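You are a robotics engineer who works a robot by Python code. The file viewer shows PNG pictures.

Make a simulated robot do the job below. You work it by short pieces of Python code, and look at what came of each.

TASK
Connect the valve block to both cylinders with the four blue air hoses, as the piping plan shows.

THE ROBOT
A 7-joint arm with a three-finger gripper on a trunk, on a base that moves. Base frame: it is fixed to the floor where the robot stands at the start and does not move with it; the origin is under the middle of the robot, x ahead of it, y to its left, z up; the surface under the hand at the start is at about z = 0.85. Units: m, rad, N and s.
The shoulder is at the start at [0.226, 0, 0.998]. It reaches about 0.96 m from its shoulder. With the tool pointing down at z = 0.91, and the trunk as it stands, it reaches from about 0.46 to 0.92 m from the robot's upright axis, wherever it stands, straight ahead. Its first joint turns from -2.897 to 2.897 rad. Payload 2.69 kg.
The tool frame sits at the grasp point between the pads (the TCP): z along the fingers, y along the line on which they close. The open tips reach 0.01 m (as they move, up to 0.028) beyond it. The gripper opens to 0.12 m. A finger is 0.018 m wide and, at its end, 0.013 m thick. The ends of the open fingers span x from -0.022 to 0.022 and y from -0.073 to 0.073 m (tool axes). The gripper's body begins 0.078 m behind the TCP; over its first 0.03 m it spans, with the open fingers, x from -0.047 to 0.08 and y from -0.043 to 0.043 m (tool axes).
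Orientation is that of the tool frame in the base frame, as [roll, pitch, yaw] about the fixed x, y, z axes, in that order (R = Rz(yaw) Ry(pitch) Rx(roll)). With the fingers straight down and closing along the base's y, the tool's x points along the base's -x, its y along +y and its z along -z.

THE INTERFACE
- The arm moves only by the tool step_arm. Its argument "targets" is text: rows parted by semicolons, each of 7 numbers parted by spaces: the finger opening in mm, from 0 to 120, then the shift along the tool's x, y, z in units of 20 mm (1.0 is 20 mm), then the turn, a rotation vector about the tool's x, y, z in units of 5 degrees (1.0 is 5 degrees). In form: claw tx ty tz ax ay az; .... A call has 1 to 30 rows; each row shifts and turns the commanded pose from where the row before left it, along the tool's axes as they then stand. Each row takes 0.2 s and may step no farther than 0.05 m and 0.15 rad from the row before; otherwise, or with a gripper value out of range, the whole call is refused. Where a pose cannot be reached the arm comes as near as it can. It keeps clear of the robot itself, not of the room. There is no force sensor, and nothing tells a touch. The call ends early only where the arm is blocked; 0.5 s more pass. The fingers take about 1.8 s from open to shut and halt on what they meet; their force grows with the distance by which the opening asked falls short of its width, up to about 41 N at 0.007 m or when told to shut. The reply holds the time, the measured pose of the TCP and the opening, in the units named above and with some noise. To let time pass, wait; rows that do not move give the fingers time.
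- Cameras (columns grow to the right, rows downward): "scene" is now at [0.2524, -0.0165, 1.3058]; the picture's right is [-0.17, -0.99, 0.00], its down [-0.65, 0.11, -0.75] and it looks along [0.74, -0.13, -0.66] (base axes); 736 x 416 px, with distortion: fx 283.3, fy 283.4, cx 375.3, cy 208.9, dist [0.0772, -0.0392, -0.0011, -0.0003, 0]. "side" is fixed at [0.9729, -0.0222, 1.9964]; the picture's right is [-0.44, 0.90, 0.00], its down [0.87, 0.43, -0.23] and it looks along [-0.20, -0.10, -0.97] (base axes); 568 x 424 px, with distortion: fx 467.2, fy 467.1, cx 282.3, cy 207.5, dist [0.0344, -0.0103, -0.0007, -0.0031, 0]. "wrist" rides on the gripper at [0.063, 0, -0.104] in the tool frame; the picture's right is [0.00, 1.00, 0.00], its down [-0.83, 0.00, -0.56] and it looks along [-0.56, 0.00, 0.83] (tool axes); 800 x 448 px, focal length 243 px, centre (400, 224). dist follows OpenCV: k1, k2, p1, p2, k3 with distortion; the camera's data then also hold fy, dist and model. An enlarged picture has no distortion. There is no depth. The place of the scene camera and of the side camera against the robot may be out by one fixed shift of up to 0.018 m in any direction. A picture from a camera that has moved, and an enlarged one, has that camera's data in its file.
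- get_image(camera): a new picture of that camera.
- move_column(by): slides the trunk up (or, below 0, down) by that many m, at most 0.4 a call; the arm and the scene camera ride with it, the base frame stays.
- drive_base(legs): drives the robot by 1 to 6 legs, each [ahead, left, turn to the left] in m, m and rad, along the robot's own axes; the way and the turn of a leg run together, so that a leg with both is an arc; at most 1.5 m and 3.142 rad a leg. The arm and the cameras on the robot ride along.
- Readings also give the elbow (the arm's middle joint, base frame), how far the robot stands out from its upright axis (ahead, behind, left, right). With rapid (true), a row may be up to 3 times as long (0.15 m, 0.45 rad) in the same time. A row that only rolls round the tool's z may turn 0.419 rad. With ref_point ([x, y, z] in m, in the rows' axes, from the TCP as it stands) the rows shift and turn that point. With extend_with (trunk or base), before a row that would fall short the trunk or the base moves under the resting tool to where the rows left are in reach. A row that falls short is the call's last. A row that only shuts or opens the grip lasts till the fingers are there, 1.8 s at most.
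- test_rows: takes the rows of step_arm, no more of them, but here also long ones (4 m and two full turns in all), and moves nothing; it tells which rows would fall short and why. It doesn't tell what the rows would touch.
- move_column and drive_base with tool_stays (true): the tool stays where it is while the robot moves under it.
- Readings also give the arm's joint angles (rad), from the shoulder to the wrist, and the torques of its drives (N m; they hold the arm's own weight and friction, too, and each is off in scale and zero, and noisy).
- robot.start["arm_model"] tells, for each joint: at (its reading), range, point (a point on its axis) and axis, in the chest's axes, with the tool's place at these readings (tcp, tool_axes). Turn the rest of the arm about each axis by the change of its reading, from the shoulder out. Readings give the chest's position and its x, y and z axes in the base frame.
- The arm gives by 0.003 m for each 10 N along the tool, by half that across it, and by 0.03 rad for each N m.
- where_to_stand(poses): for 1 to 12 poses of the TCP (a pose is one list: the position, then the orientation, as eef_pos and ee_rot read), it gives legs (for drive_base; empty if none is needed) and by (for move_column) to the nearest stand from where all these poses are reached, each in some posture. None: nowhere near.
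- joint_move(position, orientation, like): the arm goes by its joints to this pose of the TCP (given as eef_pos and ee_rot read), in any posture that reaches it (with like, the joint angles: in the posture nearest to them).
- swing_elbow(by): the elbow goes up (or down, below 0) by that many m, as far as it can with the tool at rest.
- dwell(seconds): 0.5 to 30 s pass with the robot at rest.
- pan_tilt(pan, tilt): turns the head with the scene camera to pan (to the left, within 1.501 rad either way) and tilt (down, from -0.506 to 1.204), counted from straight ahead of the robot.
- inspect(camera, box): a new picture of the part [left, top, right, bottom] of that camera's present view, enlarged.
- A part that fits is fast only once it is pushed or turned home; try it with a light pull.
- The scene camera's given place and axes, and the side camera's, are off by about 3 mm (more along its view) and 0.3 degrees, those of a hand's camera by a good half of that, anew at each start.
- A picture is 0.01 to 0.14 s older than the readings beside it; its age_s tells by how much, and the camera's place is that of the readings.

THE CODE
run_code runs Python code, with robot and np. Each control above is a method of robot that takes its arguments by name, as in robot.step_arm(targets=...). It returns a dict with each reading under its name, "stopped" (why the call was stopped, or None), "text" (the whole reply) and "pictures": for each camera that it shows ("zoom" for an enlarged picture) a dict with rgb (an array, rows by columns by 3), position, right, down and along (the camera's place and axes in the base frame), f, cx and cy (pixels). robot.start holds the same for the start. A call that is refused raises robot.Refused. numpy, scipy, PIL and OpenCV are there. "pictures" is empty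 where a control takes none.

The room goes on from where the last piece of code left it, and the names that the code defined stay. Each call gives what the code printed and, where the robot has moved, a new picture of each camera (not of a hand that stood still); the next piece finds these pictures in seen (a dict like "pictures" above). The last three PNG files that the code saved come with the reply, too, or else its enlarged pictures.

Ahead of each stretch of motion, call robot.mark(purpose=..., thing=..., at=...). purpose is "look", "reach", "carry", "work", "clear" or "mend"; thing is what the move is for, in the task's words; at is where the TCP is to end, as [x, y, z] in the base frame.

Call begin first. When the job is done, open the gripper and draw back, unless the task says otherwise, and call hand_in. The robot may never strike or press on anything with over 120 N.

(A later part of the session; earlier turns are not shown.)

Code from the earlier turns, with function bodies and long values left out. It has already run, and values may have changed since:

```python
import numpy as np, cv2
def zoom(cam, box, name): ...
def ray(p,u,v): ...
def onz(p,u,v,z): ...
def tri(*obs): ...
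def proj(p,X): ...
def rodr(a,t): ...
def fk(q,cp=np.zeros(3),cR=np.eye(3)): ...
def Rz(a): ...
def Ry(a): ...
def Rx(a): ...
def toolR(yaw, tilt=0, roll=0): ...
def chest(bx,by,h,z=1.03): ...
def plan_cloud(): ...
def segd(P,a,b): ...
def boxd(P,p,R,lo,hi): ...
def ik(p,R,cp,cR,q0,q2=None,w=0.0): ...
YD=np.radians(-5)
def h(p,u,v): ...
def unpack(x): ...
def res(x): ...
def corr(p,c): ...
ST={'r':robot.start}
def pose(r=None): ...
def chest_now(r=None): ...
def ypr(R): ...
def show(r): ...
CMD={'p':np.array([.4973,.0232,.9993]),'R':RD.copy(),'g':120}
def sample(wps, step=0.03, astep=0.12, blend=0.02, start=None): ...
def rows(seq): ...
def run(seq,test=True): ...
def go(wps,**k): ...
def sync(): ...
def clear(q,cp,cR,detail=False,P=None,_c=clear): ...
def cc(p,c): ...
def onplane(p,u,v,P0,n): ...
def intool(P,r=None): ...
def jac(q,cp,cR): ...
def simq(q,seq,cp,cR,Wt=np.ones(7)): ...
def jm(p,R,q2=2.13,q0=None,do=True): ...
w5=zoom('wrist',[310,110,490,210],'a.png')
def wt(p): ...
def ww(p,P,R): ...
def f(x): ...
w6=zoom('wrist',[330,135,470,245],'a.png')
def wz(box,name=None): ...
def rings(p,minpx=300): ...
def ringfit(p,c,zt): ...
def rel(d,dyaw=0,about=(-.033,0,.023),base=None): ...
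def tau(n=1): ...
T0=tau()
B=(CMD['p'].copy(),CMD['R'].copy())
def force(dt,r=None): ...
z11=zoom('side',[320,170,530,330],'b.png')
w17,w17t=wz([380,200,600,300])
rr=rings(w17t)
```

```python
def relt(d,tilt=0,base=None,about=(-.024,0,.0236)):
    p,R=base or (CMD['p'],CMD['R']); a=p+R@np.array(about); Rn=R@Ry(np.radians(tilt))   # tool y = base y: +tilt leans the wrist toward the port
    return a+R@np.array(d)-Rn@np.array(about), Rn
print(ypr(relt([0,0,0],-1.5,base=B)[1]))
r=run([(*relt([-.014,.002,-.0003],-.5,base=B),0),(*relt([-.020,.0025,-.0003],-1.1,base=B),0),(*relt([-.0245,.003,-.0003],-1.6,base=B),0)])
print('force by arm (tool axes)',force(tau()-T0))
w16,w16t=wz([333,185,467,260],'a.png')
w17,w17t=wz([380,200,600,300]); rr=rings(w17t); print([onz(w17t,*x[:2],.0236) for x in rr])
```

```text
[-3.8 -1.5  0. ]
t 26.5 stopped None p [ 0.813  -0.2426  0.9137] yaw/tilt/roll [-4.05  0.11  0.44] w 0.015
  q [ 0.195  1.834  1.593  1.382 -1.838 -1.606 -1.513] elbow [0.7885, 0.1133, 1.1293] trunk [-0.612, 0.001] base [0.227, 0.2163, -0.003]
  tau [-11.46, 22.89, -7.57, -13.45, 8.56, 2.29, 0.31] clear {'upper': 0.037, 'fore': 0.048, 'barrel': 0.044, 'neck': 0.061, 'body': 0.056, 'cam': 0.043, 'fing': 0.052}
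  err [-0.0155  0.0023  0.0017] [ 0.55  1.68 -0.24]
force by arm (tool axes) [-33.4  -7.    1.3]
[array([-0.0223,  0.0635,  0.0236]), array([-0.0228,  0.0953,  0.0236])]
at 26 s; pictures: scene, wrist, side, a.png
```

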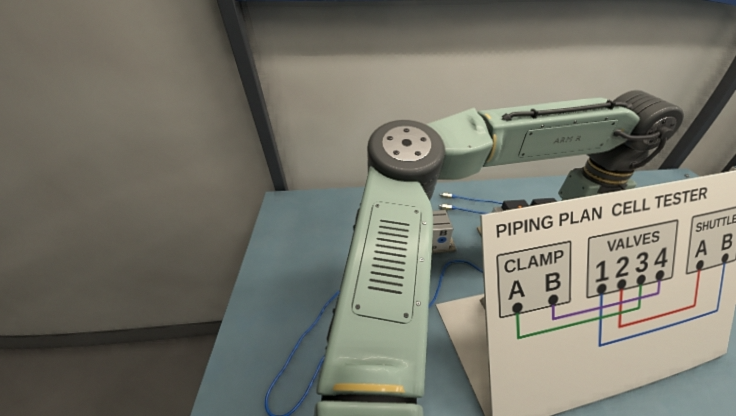

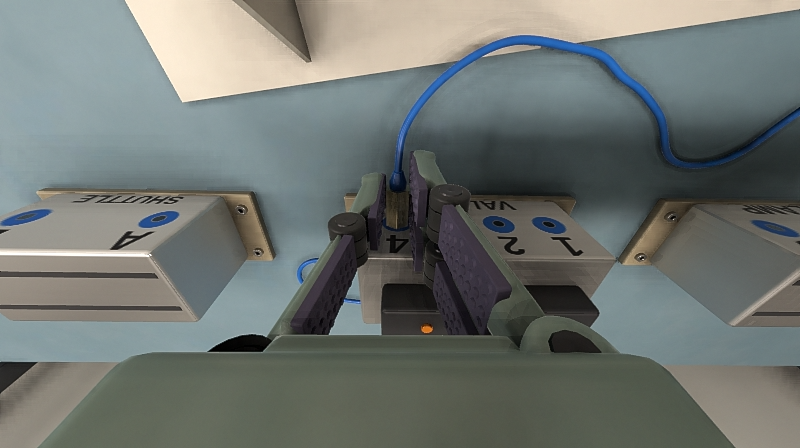

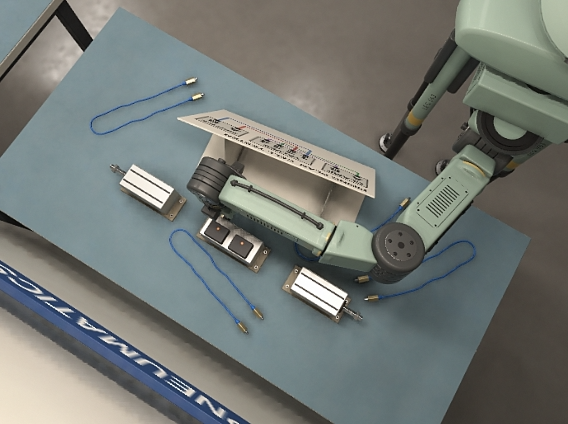

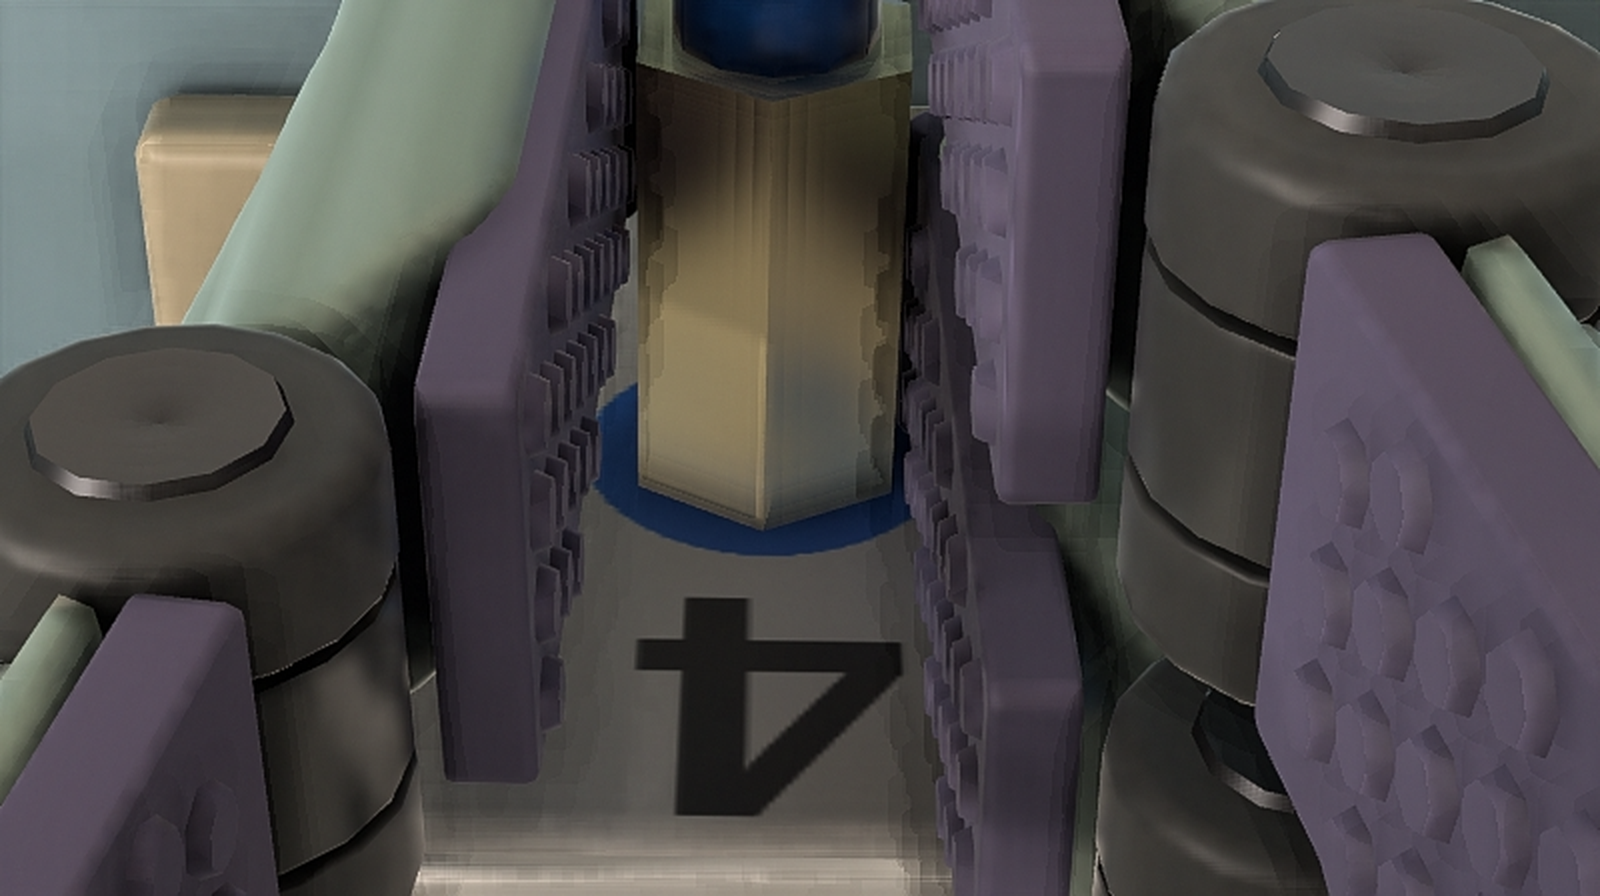

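```python
r=run([(*relt([-.016,.002,-.0003],-.7,base=B),0),(*relt([-.008,.0012,-.0003],0,base=B),0),(*relt([-.0028,.0008,-.0003],.4,base=B),0)])
print('force by arm (tool axes)',force(tau()-T0))
w16,w16t=wz([333,185,467,260],'a.png')
w17,w17t=wz([380,200,600,300]); rr=rings(w17t); print([onz(w17t,*x[:2],.0236) for x in rr])
```

```text
t 27.5 stopped None p [ 0.8114 -0.2433  0.915 ] yaw/tilt/roll [-3.53  0.   -0.03] w 0.015
  q [ 0.19   1.833  1.58   1.403 -1.829 -1.606 -1.539] elbow [0.7879, 0.1178, 1.1297] trunk [-0.612, 0.001] base [0.2274, 0.2162, -0.003]
  tau [4.02, 17.55, -12.68, 0.72, -2.32, -0.03, -0.06] clear {'upper': 0.038, 'fore': 0.049, 'barrel': 0.041, 'neck': 0.057, 'body': 0.053, 'cam': 0.04, 'fing': 0.049}
  err [0.0039 0.0024 0.0021] [-0.06 -0.4   0.27]
force by arm (tool axes) [ 9.4  0.1 -1.2]
[array([-0.0243,  0.0636,  0.0236]), array([-0.0253,  0.0955,  0.0236])]
at 27 s; pictures: scene, wrist, side, a.png
```

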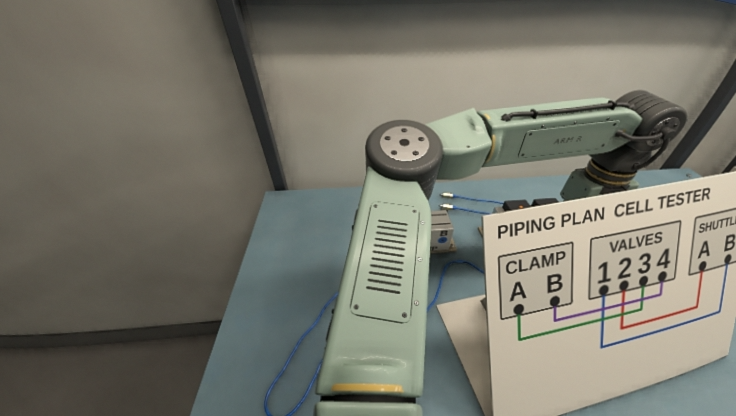

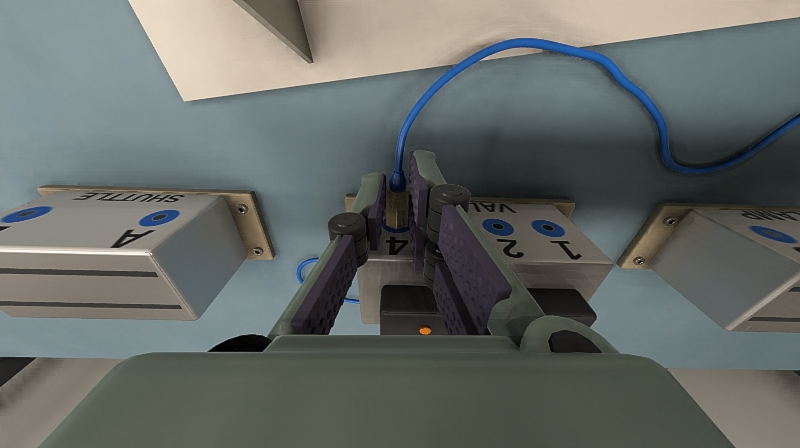

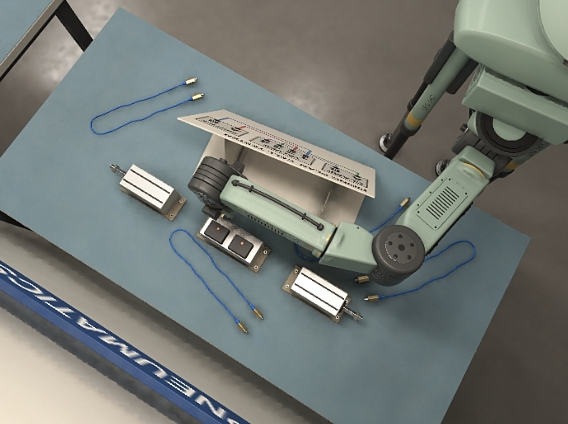

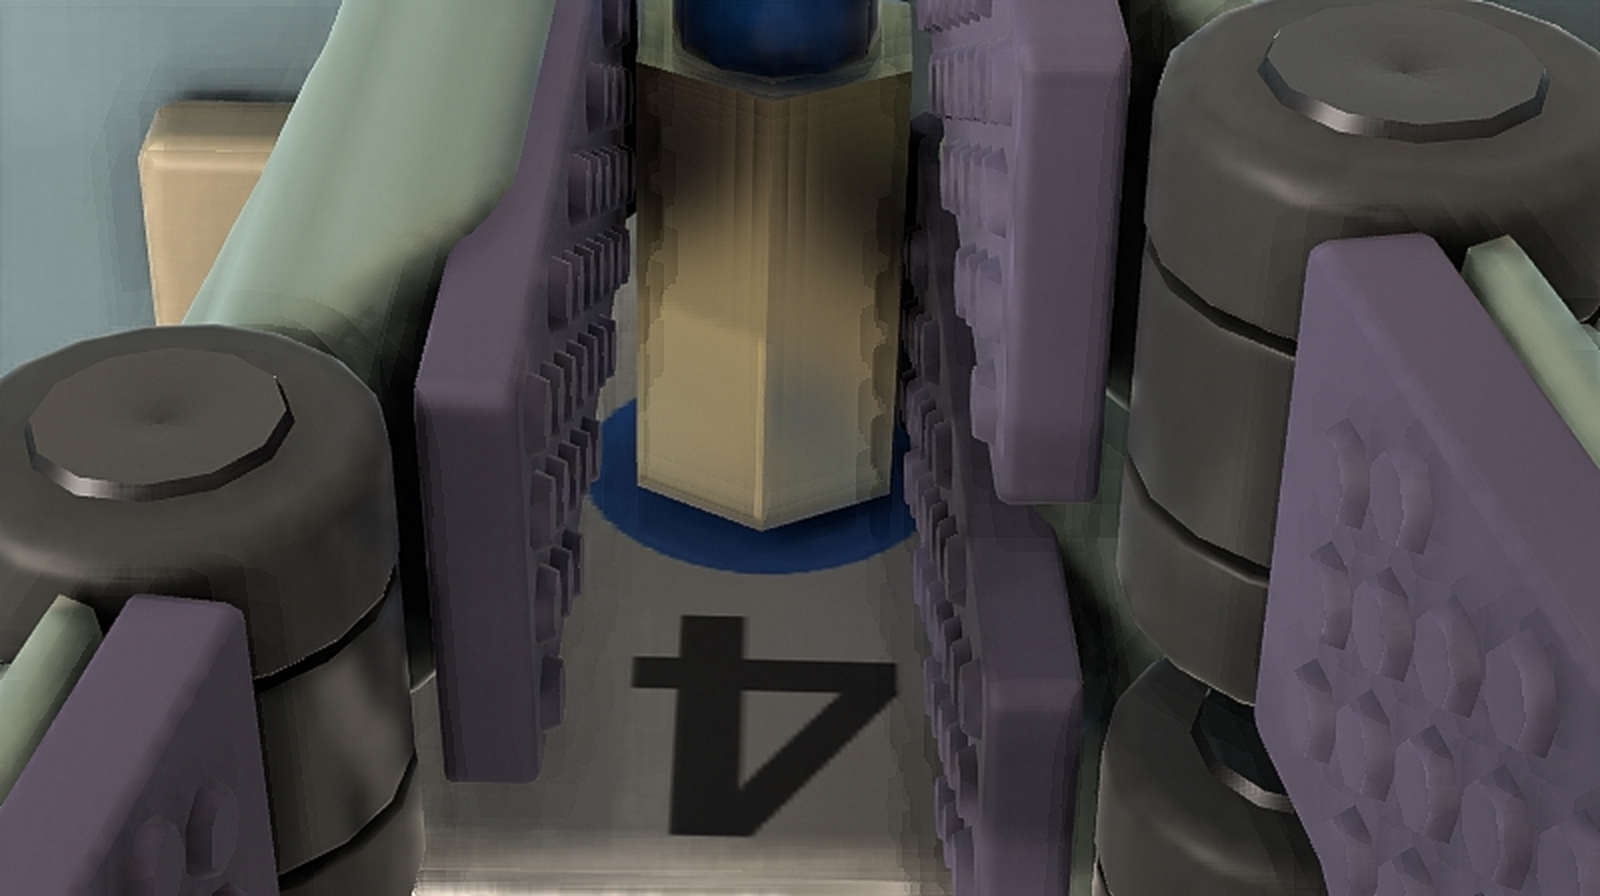

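```python
r=run([(*relt([-.0003,.0006,-.0003],.6,base=B),0)])
print('force by arm (tool axes)',force(tau()-T0))
w16,w16t=wz([333,185,467,260],'a.png')
w17,w17t=wz([380,200,600,300]); rr=rings(w17t); print([onz(w17t,*x[:2],.0236) for x in rr])
```

```text
t 28.1 stopped None p [ 0.8102 -0.2427  0.9143] yaw/tilt/roll [-3.47 -0.06  0.26] w 0.015
  q [ 0.192  1.834  1.581  1.405 -1.829 -1.607 -1.546] elbow [0.7879, 0.1178, 1.1297] trunk [-0.612, 0.001] base [0.2271, 0.2163, -0.003]
  tau [3.99, 18.03, -13.14, 1.18, -2.25, 0.55, -0.03] clear {'upper': 0.037, 'fore': 0.048, 'barrel': 0.039, 'neck': 0.055, 'body': 0.051, 'cam': 0.039, 'fing': 0.048}
  err [0.0051 0.0031 0.0013] [ 0.22 -0.67  0.33]
force by arm (tool axes) [ 8.9 -1.7 -1.5]
[array([-0.026 ,  0.0635,  0.0236]), array([-0.027 ,  0.0954,  0.0236])]
at 28 s; pictures: scene, wrist, side, a.png
```

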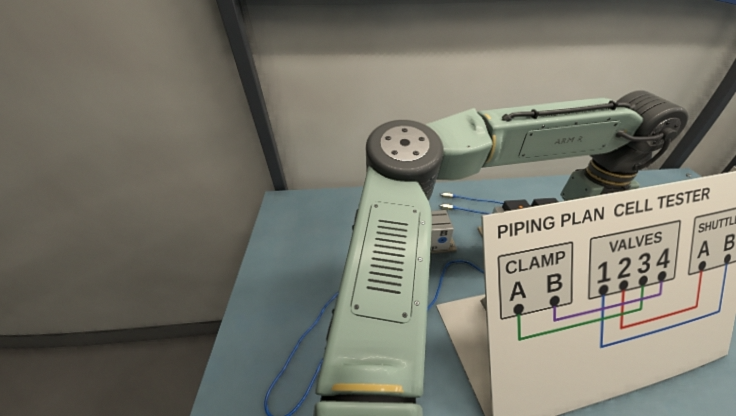

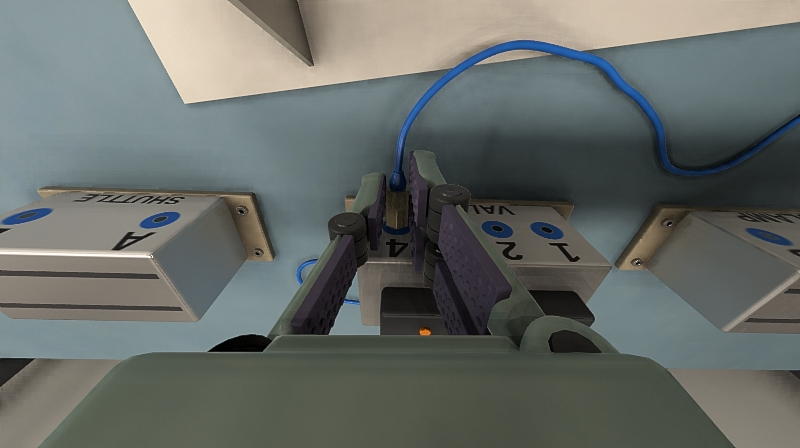

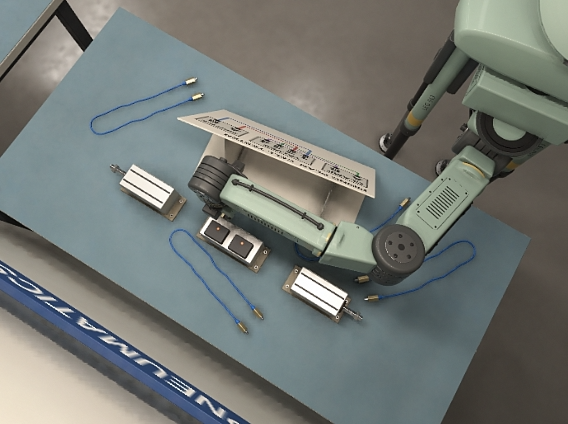

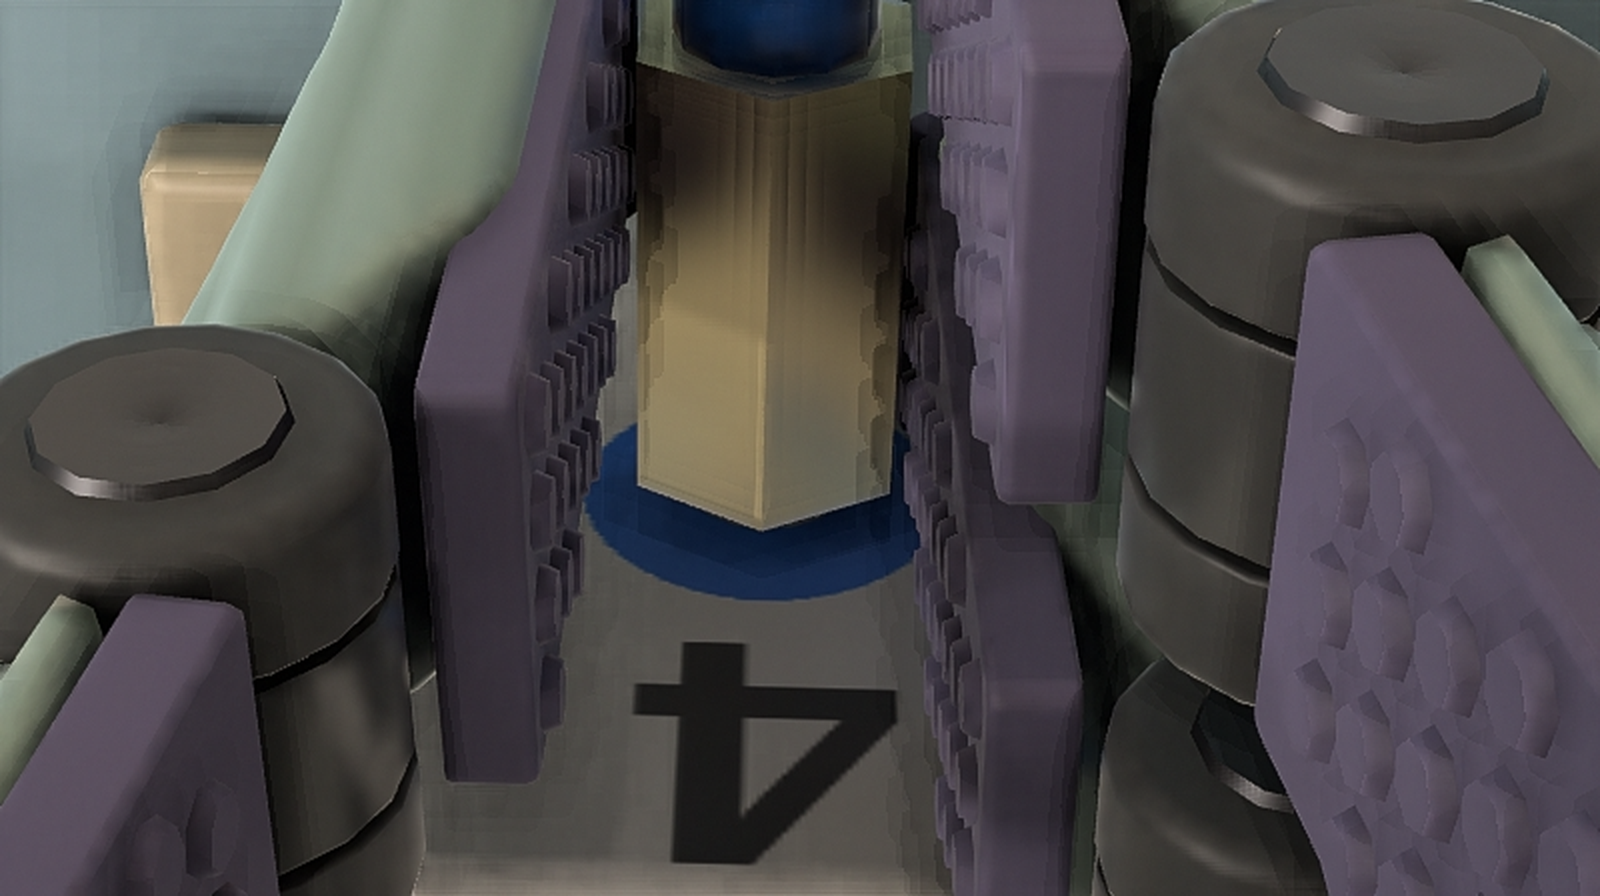

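```python
r=run([(*relt([-.008,.0012,-.0003],0,base=B),0),(*relt([-.015,.002,-.0003],-.7,base=B),0),(*relt([-.0195,.0025,-.0003],-1.3,base=B),0)])
print('force by arm (tool axes)',force(tau()-T0))
w16,w16t=wz([333,185,467,260],'a.png')
```

```text
t 28.9 stopped None p [ 0.8131 -0.2445  0.9146] yaw/tilt/roll [-4.04 -0.06  0.38] w 0.015
  q [ 0.195  1.827  1.581  1.388 -1.824 -1.614 -1.522] elbow [0.7868, 0.1142, 1.1283] trunk [-0.612, 0.001] base [0.2268, 0.2164, -0.005]
  tau [-5.92, 21.55, -9.34, -8.96, 4.89, 1.58, 0.12] clear {'upper': 0.037, 'fore': 0.048, 'barrel': 0.042, 'neck': 0.059, 'body': 0.055, 'cam': 0.042, 'fing': 0.051}
  err [-0.0105  0.0006  0.0025] [ 0.46  1.21 -0.24]
force by arm (tool axes) [-19.   -5.    0.1]
at 29 s; pictures: scene, wrist, side, a.png
```

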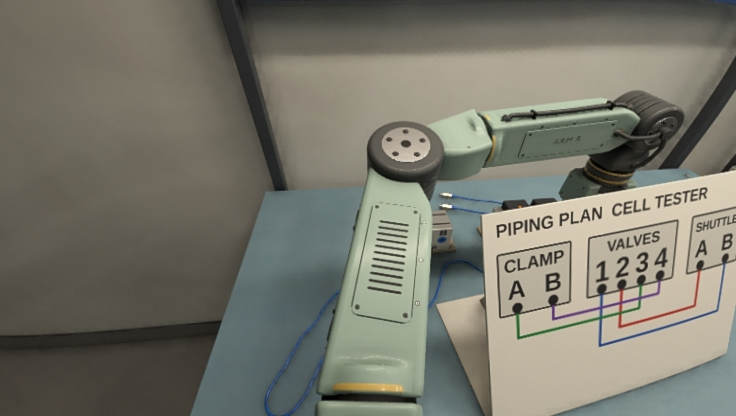

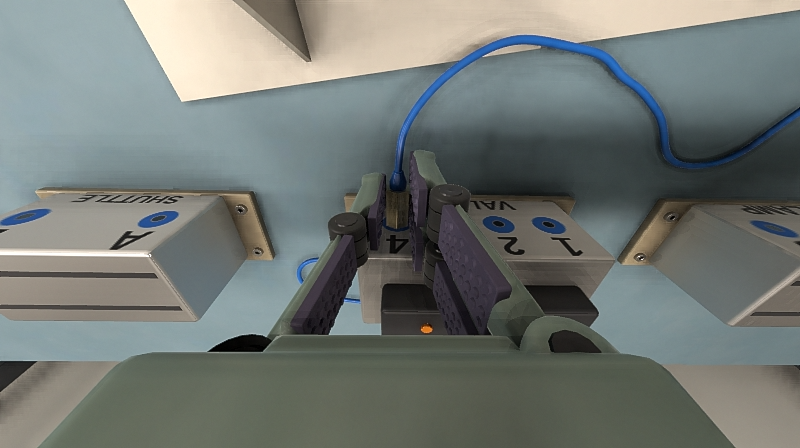

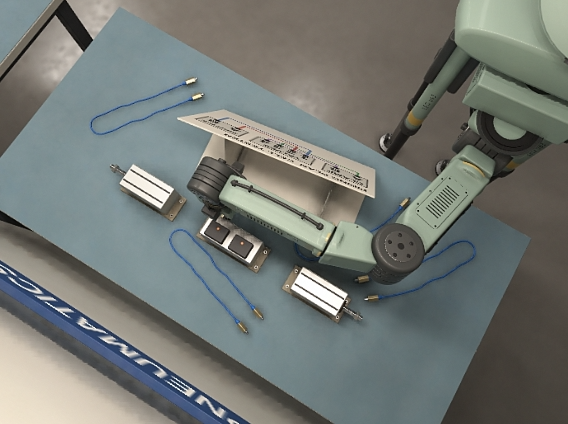

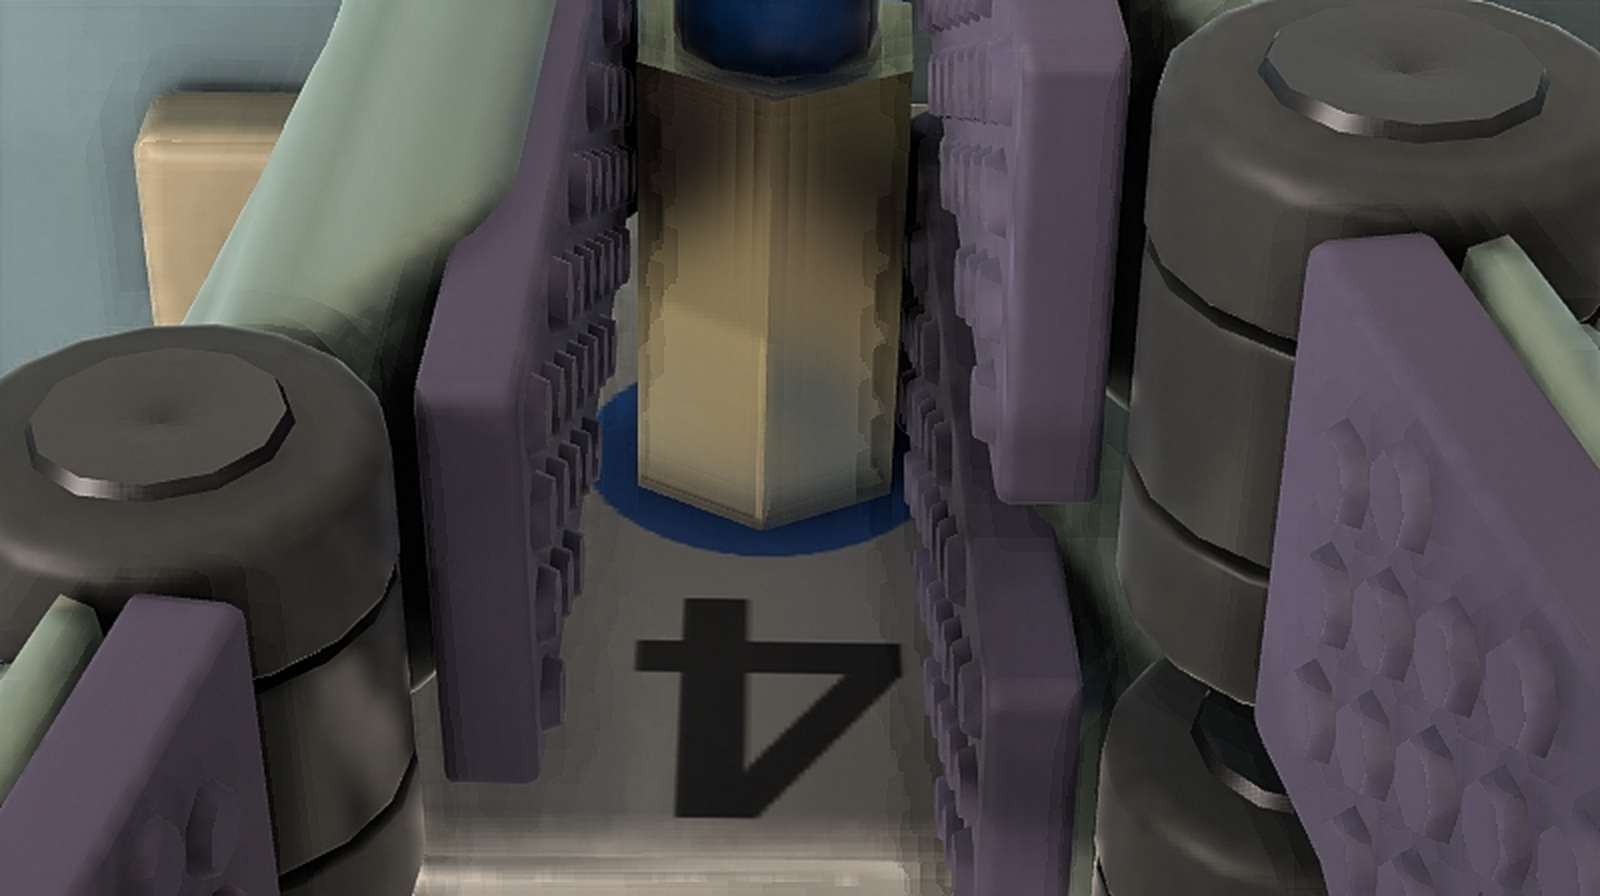

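```python
zs=cc(z11,'s'); a=onz(*h(zs,200,583),.857); b=onz(*h(zs,275,572),.857); print('h3a',a,b,np.degrees(np.arctan2(*(a-b)[1::-1])))
a2=onz(*h(zs,250,680),.857); b2=onz(*h(zs,343,669),.857); print('h3b',a2,np.degrees(np.arctan2(*(a2-b2)[1::-1])))
a3=onz(*h(zs,492,146),.857); b3=onz(*h(zs,432,210),.857); print('h2a',a3,np.degrees(np.arctan2(*(a3-b3)[1::-1])))
robot.mark(purpose='clear',thing='first hose, plug in valve port 4',at=[0.805,-0.21,0.95])
pn,Rn=relt([-.0094,.0012,-.0003],0,base=B); pu,_=relt([-.005,.0012,-.02],0,base=B)
seq=[(pn,Rn,0),(pn,Rn,26)]+sample([(pu,Rn,26),(pu+[0,.03,.016],toolR(YD),30)],start=(pn,Rn,26),step=.025)
r=run(seq)
w18,w18t=wz([260,140,460,260],'a.png')
```

```text
h3a [0.8223 0.1012 0.857 ] [0.8026 0.1298 0.857 ] -55.48442669642106
h3b [0.8519 0.1393 0.857 ] -57.11686842013832
h2a [0.5736 0.1408 0.857 ] 162.14553079350827
t 30.9 stopped None p [ 0.81   -0.2134  0.9496] yaw/tilt/roll [-5.08 -0.11  0.03] w 0.0301
  q [ 0.106  1.883  1.518  1.478 -1.874 -1.648 -1.524] elbow [0.7894, 0.1459, 1.1433] trunk [-0.612, 0.001] base [0.2271, 0.2163, -0.003]
  tau [-0.21, 17.07, -10.8, -2.49, -0.06, -0.02, 0.03] clear {'upper': 0.062, 'fore': 0.058, 'barrel': 0.06, 'neck': 0.056, 'body': 0.046, 'cam': 0.022, 'fing': 0.066}
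  err [0.0005 0.0021 0.0012] [ 0.02 -0.12 -0.08]
at 31 s; pictures: scene, wrist, side, a.png
```

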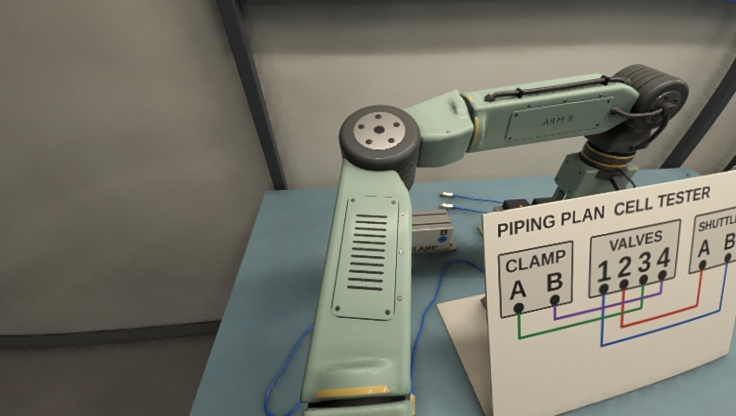

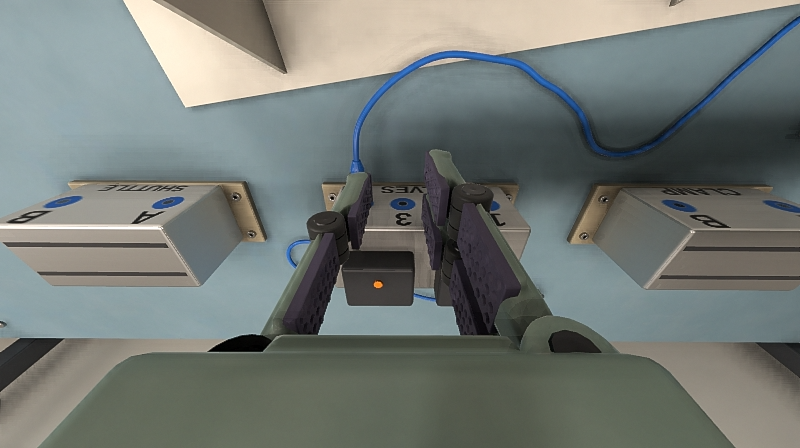

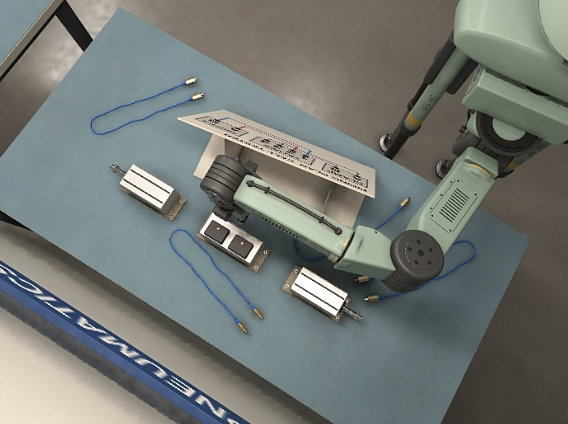

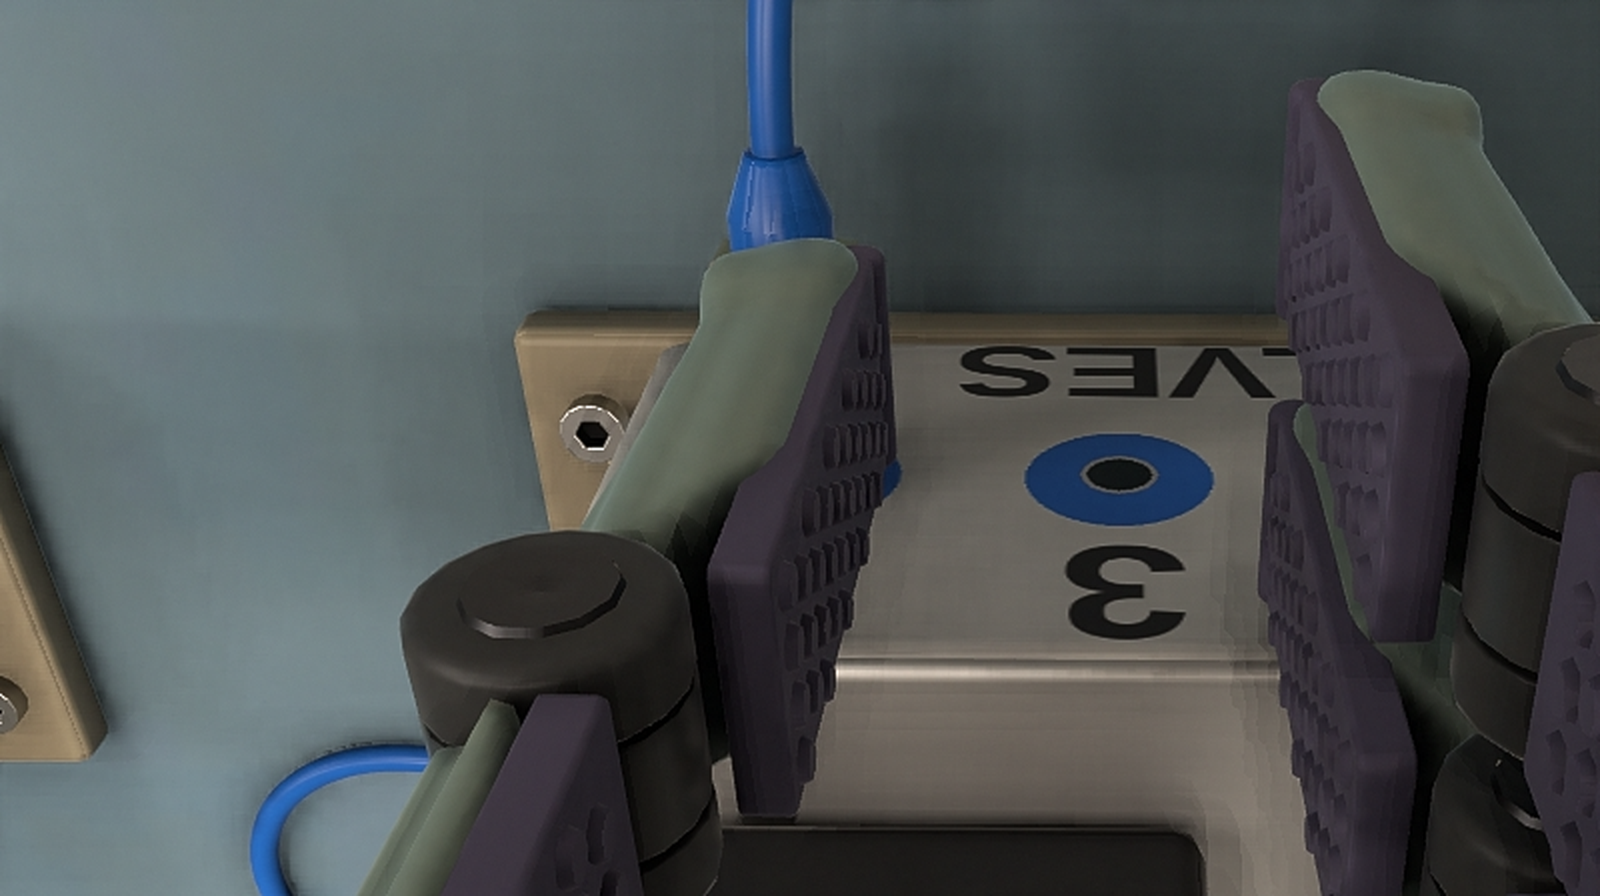

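```python
def chk(seq,q2=1.86):
    cp,cR=chest_now(); q=np.array(ST['r']['joint angles']); m={}
    for (pp,RR,g) in seq:
        q,e=ik(pp,RR,cp,cR,q,q2=q2)
        for k,v in clear(q,cp,cR,True).items(): m[k]=min(m.get(k,9),v)
    print('min clear',m,'end q',q.round(2),round(e,4)); return min(m.values())
robot.mark(purpose='reach',thing='second blue air hose, plug',at=[0.803,0.129,0.879])
seq=sample([([0.815,-0.10,0.95],toolR(YD),30),([0.815,0.04,0.945],toolR(np.radians(-30)),30),([0.803,0.129,0.912],toolR(np.radians(-55.5)),30)],step=.04)
if chk(seq)>.015:
    r=run(seq)
    w19,w19t=wz([310,120,490,220],'a.png')
    z12=zoom('side',[170,190,300,290],'b.png')
```

```text
min clear {'upper': 0.075, 'fore': 0.061, 'barrel': 0.061, 'neck': 0.058, 'body': 0.049, 'cam': 0.024, 'fing': 0.064} end q [-0.93  1.86  1.37  2.24 -1.92 -1.55 -0.37] 0.0
t 33.6 stopped None p [0.8038 0.1299 0.915 ] yaw/tilt/roll [-55.44   0.     0.03] w 0.0301
  q [-0.895  1.719  1.299  2.234 -1.855 -1.689 -0.414] elbow [0.7045, 0.4716, 1.0984] trunk [-0.612, 0.001] base [0.2272, 0.2163, -0.003]
  tau [0.6, 11.87, -9.73, -2.13, 0.01, -0.01, -0.09] clear {'upper': 0.188, 'fore': 0.093, 'barrel': 0.08, 'neck': 0.096, 'body': 0.107, 'cam': 0.132, 'fing': 0.132}
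  err [0.0008 0.0009 0.003 ] [ 0.02 -0.03  0.06]
at 34 s; pictures: scene, wrist, side, a.png, b.png
```

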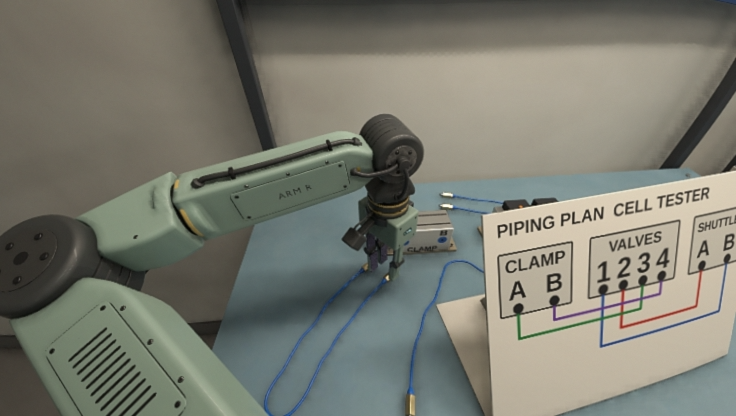

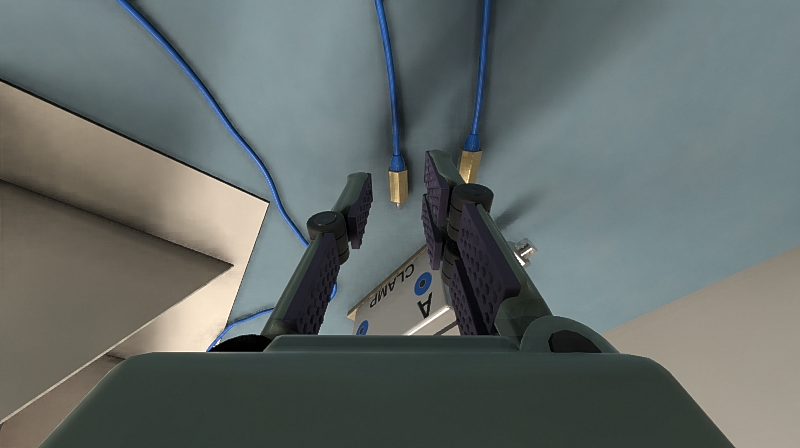

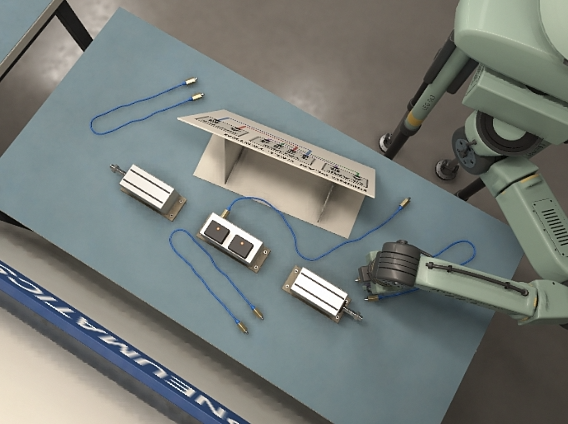

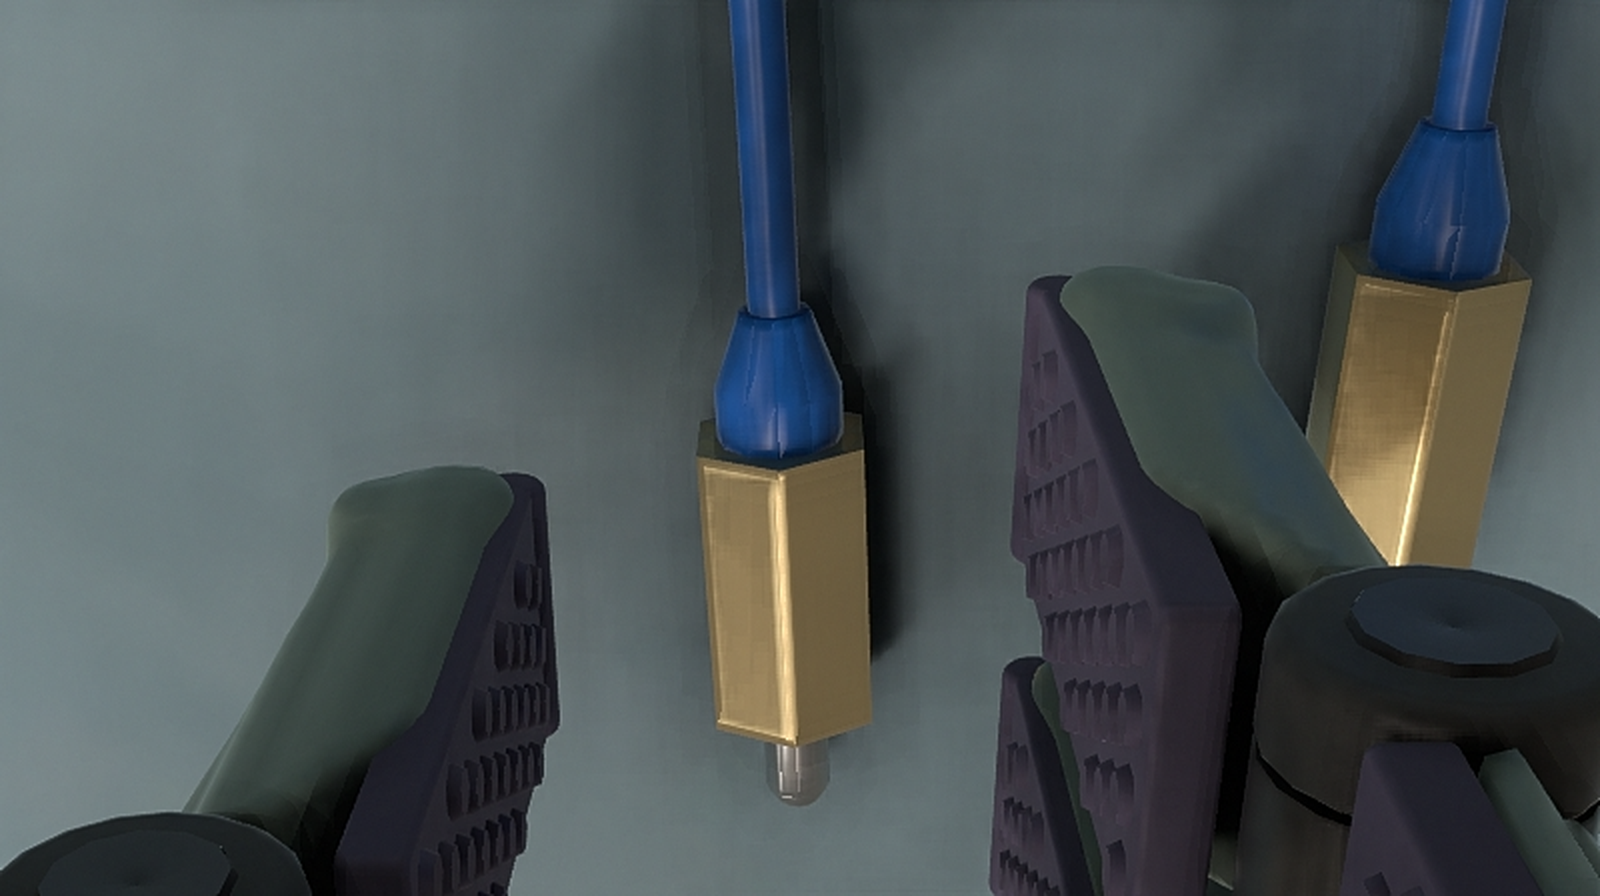

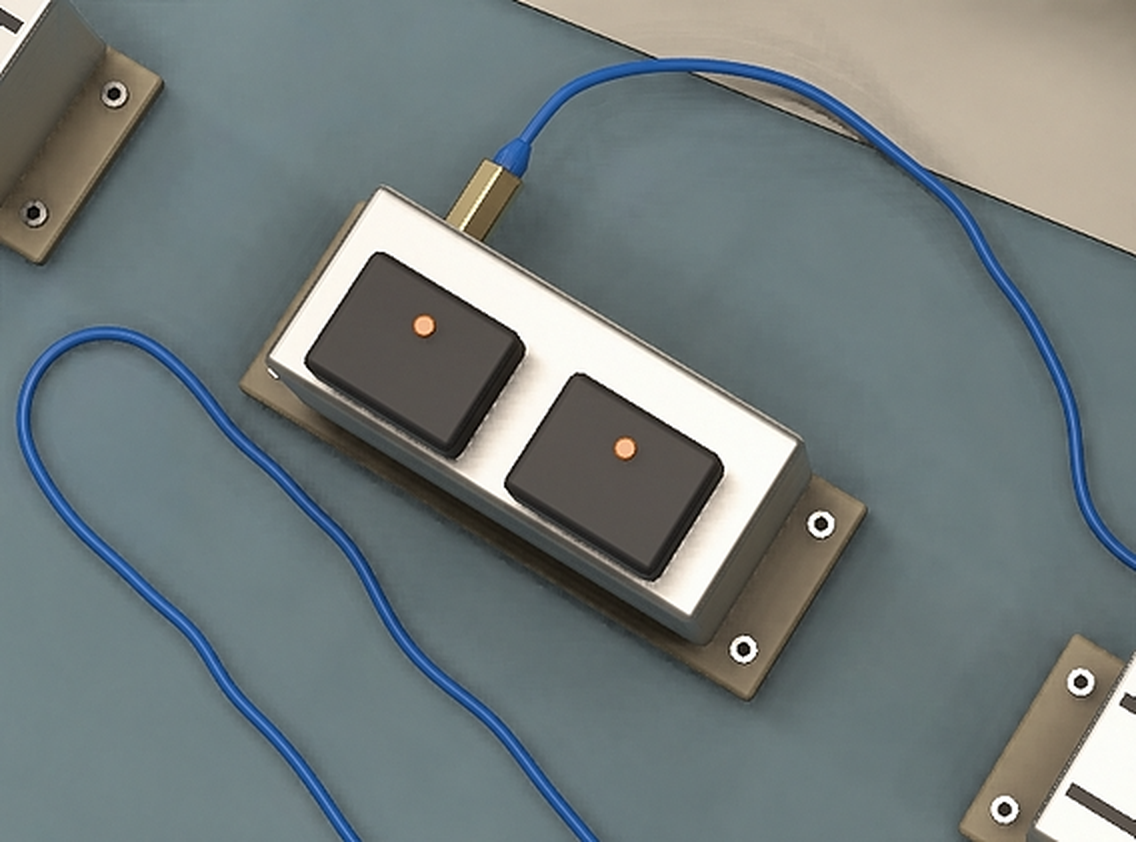

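```python
def ridge(pt,rear,front,L=0.0238):
    # range from the body's length; returns front point, rear point (tool axes), yaw correction in deg
    a=onz(*h(pt,*rear),.05); b=onz(*h(pt,*front),.05); k=L/np.linalg.norm(a-b); o=pt['position']
    a=o+(a-o)*k; b=o+(b-o)*k
    return b,a,np.degrees(np.arctan2((b-a)[1],-(b-a)[0]))
print(ridge(wt(w5),(808,549),(808,826)), ridge(wt(w6),(779,497),(777,784)))
fr,re,dy=ridge(w19t,(780,470),(797,746)); print(fr,re,dy)
def grasp_pose(fr,dy,dz,back=.0237):
    p,R=CMD['p'],CMD['R']; Rn=Rz(np.radians(dy))@R
    F=p+R@fr; pg=F+Rn@np.array([back,0,0]); pg[2]=p[2]-dz
    return pg,Rn
pg,Rg=grasp_pose(fr,dy,.035); print(pg,ypr(Rg))
r=run(sample([(pg,Rg,28)],step=.02)+[(pg,Rg,0)])
w20,w20t=wz([333,170,467,245],'a.png')
```

```text
(array([-0.0229,  0.0021,  0.0519]), array([0.0009, 0.0019, 0.0519]), np.float64(0.29960255281738)) (array([-0.0231, -0.0003,  0.0161]), array([ 0.0007, -0.    ,  0.0161]), np.float64(-0.5138241361753301))
[-0.0235  0.0012  0.0514] [ 0.0003 -0.0002  0.0514] 3.2357136314788195
[0.8028 0.129  0.877 ] [-52.2643   0.       0.    ]
t 35.5 stopped None p [0.8035 0.13   0.8792] yaw/tilt/roll [-52.4    0.23   0.15] w 0.0152
  q [-0.895  1.677  1.379  2.262 -1.777 -1.653 -0.475] elbow [0.705, 0.476, 1.0802] trunk [-0.612, 0.001] base [0.2271, 0.2163, -0.003]
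  tau [-0.37, 12.13, -9.82, -1.35, 0.02, 0.06, -0.06] clear {'upper': 0.188, 'fore': 0.087, 'barrel': 0.074, 'neck': 0.095, 'body': 0.122, 'cam': 0.147, 'fing': 0.133}
  err [0.0007 0.001  0.0022] [ 0.27  0.02 -0.14]
at 36 s; pictures: scene, wrist, side, a.png
```

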